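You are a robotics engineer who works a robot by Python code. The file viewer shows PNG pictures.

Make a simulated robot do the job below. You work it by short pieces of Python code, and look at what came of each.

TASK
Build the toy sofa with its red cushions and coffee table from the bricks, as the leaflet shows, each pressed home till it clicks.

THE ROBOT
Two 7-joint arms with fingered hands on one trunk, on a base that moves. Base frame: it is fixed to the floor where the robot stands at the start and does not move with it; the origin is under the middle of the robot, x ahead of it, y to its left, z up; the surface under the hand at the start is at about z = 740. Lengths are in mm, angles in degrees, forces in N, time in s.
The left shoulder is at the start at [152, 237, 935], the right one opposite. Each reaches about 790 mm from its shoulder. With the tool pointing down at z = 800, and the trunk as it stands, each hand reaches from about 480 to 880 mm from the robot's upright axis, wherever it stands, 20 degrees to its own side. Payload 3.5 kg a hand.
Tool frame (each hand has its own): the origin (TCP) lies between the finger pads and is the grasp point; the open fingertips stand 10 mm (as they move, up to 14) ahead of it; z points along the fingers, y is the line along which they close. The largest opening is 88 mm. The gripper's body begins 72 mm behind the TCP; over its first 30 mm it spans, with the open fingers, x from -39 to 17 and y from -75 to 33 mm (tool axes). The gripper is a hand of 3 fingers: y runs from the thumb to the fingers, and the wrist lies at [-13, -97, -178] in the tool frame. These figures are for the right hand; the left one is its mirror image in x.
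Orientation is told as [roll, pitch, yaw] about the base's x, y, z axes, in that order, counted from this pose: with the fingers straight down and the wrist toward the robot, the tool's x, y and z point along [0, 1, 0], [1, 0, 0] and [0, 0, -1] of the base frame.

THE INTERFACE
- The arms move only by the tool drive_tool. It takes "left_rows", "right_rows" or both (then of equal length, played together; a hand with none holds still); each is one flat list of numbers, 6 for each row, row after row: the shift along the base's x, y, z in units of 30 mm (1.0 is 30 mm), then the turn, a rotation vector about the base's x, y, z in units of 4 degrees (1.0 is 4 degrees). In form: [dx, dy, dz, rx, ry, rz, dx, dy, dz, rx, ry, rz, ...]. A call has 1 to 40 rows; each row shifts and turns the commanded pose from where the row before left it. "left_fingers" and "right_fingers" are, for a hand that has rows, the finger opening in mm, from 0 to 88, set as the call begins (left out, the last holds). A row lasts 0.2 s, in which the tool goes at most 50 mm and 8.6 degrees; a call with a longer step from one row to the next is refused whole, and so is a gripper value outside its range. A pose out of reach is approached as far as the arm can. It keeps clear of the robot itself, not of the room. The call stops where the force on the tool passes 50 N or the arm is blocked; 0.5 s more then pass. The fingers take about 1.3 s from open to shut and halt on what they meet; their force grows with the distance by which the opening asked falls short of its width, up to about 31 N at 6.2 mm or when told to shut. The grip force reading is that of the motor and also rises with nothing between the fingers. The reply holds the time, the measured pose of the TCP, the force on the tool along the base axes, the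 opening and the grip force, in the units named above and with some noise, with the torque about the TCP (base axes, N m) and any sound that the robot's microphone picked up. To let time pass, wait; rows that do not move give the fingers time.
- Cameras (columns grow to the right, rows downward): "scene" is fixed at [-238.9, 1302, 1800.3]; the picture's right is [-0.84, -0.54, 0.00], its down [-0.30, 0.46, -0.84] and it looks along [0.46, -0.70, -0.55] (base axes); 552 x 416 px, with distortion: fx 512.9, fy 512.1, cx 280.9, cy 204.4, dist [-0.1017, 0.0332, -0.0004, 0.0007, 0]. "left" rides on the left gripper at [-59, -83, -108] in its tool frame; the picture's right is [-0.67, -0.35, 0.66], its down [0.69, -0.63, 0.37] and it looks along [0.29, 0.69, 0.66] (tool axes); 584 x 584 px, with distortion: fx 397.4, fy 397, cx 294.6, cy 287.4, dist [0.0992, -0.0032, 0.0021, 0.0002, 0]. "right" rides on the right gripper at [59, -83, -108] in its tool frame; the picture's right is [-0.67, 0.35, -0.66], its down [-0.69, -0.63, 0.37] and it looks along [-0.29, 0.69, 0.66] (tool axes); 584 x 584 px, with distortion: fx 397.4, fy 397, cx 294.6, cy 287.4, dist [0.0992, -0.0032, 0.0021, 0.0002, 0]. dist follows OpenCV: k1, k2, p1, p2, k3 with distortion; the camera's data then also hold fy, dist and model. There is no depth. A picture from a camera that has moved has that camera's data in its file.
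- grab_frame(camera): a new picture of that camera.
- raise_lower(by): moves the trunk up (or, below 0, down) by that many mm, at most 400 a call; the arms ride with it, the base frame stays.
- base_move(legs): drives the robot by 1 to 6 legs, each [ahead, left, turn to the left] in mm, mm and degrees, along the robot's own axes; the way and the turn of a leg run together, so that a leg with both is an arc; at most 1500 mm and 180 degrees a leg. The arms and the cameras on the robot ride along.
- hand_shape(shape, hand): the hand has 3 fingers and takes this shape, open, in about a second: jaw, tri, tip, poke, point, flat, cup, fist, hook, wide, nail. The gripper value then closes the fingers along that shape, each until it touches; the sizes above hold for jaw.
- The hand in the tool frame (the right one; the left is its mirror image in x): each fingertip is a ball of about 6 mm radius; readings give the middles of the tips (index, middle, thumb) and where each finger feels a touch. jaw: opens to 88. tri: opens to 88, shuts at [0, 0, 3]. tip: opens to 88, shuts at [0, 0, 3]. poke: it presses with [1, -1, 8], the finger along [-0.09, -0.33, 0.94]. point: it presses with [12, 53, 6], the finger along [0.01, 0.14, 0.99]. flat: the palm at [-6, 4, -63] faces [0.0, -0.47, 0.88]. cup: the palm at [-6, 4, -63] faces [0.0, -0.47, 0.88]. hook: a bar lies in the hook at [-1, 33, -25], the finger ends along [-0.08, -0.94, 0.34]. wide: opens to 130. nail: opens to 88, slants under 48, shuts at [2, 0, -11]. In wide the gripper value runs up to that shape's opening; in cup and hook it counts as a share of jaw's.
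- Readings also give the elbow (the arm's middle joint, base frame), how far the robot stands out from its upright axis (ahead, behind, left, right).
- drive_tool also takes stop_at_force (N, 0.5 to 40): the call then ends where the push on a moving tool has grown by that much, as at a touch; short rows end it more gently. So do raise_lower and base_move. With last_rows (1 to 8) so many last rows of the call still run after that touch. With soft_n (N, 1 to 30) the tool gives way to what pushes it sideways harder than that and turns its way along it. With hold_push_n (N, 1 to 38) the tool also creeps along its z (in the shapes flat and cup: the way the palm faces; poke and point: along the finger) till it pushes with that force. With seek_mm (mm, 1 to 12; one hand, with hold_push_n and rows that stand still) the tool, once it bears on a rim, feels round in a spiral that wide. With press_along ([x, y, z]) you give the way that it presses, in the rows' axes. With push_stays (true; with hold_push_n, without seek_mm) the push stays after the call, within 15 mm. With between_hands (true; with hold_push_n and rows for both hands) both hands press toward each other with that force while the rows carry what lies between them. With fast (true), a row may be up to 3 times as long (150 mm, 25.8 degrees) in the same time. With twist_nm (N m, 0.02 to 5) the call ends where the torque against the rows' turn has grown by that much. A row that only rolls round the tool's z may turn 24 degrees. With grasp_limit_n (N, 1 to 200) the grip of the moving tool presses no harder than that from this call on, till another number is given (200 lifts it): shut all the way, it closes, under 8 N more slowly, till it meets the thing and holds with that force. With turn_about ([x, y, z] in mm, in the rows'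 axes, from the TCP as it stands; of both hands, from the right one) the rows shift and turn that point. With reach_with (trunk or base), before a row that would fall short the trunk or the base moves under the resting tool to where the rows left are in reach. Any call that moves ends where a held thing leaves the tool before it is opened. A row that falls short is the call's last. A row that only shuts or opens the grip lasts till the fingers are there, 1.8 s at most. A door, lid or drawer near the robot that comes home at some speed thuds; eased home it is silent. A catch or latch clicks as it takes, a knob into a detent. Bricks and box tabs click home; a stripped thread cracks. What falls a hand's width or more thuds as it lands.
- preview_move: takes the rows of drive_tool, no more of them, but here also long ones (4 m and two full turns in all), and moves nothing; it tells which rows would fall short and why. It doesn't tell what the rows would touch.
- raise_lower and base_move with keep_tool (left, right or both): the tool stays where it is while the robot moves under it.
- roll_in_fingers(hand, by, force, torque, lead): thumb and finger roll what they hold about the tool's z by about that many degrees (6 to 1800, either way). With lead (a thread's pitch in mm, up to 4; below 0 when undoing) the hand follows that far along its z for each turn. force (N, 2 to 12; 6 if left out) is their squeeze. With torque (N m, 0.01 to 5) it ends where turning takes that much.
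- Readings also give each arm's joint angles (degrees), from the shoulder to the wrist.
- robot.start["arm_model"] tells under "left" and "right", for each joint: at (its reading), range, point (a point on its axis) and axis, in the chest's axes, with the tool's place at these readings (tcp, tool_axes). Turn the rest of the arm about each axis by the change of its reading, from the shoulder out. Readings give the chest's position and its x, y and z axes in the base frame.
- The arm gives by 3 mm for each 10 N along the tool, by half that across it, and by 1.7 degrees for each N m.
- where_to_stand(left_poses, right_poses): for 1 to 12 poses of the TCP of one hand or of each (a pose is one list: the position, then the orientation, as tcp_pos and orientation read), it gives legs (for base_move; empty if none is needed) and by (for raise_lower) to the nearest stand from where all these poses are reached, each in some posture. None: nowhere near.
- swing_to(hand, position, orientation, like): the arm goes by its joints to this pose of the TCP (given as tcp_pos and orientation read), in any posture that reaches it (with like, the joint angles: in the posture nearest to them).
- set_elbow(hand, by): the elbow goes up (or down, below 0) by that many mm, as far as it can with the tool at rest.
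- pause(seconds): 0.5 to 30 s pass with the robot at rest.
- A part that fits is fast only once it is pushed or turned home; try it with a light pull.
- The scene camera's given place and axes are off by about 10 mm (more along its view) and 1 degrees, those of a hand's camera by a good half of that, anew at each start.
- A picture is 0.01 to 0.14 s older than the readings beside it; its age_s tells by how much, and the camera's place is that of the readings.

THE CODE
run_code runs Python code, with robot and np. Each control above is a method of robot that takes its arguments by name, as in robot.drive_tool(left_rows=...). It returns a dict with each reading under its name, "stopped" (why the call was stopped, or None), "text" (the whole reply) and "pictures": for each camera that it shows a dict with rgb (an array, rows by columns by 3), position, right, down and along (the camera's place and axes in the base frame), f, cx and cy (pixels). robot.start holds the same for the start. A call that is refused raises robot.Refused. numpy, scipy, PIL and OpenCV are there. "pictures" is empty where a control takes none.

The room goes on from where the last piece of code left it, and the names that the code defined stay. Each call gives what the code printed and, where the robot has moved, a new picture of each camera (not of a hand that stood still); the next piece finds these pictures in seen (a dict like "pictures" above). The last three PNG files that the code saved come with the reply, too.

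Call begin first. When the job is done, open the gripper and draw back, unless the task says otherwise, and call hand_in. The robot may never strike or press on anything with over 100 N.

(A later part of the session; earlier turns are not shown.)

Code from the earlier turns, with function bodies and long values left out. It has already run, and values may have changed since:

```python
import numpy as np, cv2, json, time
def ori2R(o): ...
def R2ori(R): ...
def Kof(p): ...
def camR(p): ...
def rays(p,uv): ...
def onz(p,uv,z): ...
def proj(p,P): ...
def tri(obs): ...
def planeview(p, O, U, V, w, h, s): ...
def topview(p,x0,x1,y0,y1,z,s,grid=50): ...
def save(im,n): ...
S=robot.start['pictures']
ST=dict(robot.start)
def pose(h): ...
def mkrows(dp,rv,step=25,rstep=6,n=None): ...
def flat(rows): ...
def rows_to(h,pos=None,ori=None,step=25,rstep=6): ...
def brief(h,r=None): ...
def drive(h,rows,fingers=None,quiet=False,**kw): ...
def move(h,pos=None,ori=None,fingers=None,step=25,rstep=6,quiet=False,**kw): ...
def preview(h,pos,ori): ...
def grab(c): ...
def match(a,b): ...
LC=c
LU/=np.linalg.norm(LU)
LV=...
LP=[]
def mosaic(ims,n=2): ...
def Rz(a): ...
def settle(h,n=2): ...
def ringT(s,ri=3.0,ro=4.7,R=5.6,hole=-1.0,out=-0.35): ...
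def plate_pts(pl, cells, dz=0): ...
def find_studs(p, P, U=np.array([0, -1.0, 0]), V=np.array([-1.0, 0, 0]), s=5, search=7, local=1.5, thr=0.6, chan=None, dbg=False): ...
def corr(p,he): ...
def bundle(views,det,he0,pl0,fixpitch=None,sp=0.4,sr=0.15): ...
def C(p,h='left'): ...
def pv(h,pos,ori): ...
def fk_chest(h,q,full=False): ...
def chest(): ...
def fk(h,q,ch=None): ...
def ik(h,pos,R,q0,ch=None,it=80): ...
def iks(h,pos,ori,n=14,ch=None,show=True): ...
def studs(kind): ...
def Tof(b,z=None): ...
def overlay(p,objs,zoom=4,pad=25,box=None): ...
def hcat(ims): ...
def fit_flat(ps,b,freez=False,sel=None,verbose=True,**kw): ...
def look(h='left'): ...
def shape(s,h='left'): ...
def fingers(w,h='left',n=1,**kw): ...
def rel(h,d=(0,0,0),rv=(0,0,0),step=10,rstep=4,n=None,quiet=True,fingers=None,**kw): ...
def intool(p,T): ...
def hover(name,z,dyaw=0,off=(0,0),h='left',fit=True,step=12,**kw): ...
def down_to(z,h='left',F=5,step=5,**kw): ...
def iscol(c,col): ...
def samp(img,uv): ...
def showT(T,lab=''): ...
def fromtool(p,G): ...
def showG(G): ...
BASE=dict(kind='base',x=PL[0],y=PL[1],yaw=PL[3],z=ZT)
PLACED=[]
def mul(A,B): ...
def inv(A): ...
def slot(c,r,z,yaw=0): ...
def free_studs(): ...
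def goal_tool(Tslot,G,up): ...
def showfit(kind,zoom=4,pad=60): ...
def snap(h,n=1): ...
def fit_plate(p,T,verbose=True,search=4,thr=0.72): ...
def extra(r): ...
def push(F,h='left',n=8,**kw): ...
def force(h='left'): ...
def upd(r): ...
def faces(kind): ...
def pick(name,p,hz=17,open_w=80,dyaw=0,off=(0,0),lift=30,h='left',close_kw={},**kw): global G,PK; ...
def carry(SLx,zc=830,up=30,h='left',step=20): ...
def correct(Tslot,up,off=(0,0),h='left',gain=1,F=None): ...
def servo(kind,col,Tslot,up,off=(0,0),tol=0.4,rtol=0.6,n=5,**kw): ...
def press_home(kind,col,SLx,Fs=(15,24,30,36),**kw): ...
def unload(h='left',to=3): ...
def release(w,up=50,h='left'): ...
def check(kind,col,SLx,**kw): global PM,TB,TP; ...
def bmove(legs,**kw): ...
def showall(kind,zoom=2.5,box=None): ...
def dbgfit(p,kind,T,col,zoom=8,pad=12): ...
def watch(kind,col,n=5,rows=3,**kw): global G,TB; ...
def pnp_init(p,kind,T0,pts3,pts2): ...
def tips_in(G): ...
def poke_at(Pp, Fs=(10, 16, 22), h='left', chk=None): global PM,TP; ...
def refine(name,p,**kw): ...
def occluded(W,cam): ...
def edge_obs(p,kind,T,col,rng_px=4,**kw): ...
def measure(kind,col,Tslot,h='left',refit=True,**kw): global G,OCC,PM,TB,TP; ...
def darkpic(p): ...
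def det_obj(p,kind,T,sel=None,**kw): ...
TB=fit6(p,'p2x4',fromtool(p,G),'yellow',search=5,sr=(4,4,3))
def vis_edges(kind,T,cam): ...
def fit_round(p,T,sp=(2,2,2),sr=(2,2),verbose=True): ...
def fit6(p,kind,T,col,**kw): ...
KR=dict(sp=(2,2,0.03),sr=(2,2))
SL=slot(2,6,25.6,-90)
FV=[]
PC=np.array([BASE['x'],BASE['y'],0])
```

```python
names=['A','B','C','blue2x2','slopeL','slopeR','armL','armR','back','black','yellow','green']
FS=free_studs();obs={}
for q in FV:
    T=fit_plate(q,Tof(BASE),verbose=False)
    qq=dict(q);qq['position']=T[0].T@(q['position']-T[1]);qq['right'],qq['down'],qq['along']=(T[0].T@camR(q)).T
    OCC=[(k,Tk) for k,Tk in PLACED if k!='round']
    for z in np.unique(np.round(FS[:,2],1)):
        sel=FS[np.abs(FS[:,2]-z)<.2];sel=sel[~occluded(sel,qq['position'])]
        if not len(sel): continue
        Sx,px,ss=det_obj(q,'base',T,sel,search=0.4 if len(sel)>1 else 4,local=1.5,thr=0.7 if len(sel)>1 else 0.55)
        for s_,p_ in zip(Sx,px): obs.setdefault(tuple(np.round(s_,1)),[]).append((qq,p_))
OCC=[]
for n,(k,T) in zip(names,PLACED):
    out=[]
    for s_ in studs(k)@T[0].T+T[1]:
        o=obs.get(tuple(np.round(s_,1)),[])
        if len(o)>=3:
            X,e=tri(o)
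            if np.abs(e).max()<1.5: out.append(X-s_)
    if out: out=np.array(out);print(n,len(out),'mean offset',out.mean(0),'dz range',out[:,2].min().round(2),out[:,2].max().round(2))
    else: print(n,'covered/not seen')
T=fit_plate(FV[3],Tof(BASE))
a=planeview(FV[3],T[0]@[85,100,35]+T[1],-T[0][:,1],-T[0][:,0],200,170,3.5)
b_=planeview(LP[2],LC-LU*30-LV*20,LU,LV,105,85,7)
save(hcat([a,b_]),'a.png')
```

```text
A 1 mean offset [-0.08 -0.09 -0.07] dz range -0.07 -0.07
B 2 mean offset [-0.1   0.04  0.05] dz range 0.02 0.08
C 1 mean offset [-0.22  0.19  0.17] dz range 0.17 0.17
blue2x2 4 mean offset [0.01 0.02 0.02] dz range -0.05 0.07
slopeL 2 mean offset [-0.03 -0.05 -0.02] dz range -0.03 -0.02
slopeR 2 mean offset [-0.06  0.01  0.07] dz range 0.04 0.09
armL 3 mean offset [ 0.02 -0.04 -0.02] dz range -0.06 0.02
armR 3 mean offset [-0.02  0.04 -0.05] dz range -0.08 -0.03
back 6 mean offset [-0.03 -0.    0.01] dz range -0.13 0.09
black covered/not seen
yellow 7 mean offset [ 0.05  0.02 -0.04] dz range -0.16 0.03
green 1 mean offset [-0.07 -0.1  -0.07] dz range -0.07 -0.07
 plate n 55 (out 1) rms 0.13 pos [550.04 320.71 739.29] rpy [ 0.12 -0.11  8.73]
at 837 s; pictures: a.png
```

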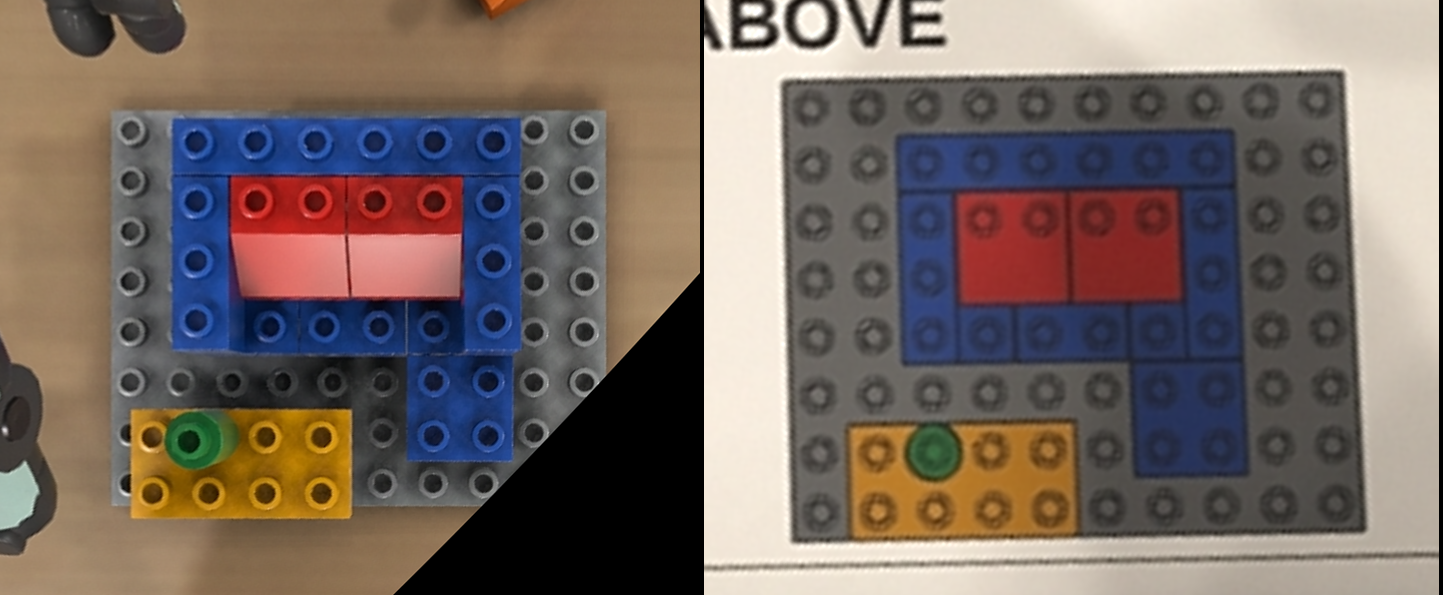

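```python
move('left',[480,330,900],[0,0,9],step=15,quiet=True)
shape('jaw')
move('left',[420,400,990],[0,0,0],step=20,fingers=88);settle('left',3)
sc=grab('scene')
save(hcat([cv2.resize(s['rgb'][125:416,30:370],None,fx=2.2,fy=2.2,interpolation=cv2.INTER_CUBIC) for s in (S['scene'],sc)]),'a.png')
brief('left');brief('right')
```

```text
left t 841.3 pos [419.6, 399.1, 989.4] ori [0.1, 0.4, 0.0] F [0.4, 0.0, -0.6] w 87.3 gf 0.1 stop: None
left t 842.0 pos [419.7, 398.9, 989.9] ori [0.1, 0.4, 0.0] F [0.4, -1.3, 0.1] w 87.3 gf 0.1 stop: None
right t 842.0 pos [393.3, -273.4, 938.6] ori [0.0, 15.1, -0.4] F [-0.1, 0.1, 0.1] w 87.8 gf 0.1 stop: None
at 842 s; pictures: scene, left, a.png
```

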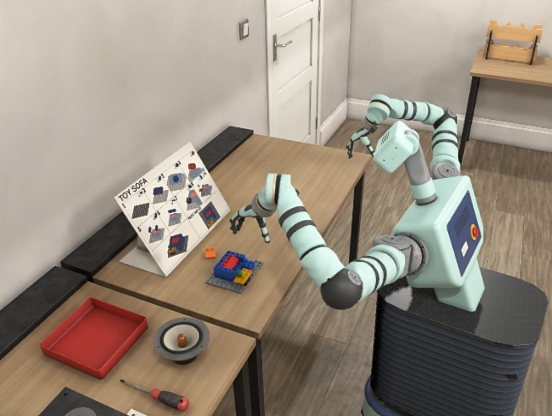

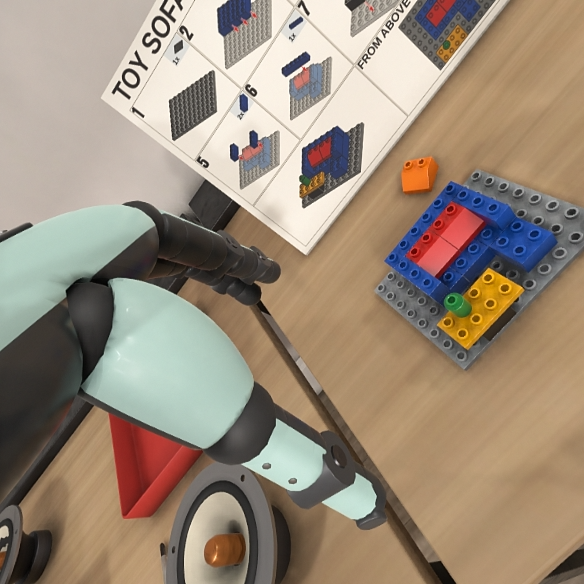

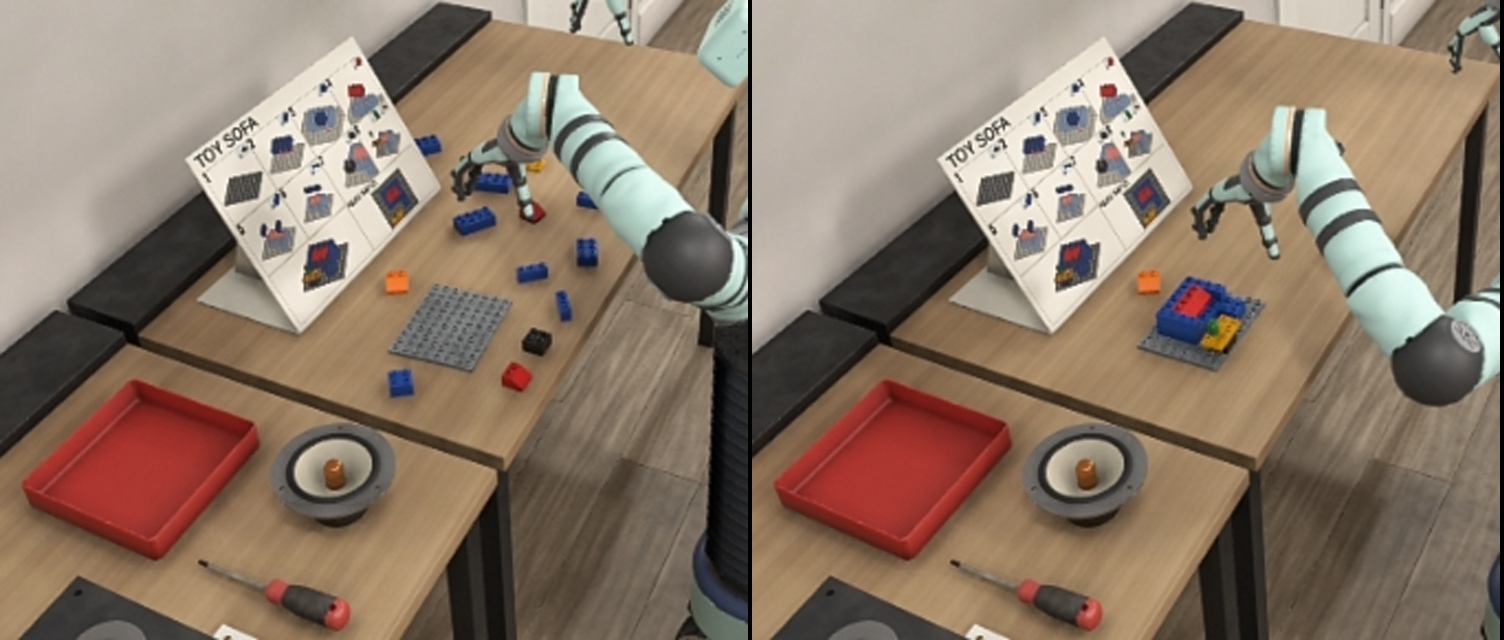

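Request:
hand_in()

```text
Handed in.
```

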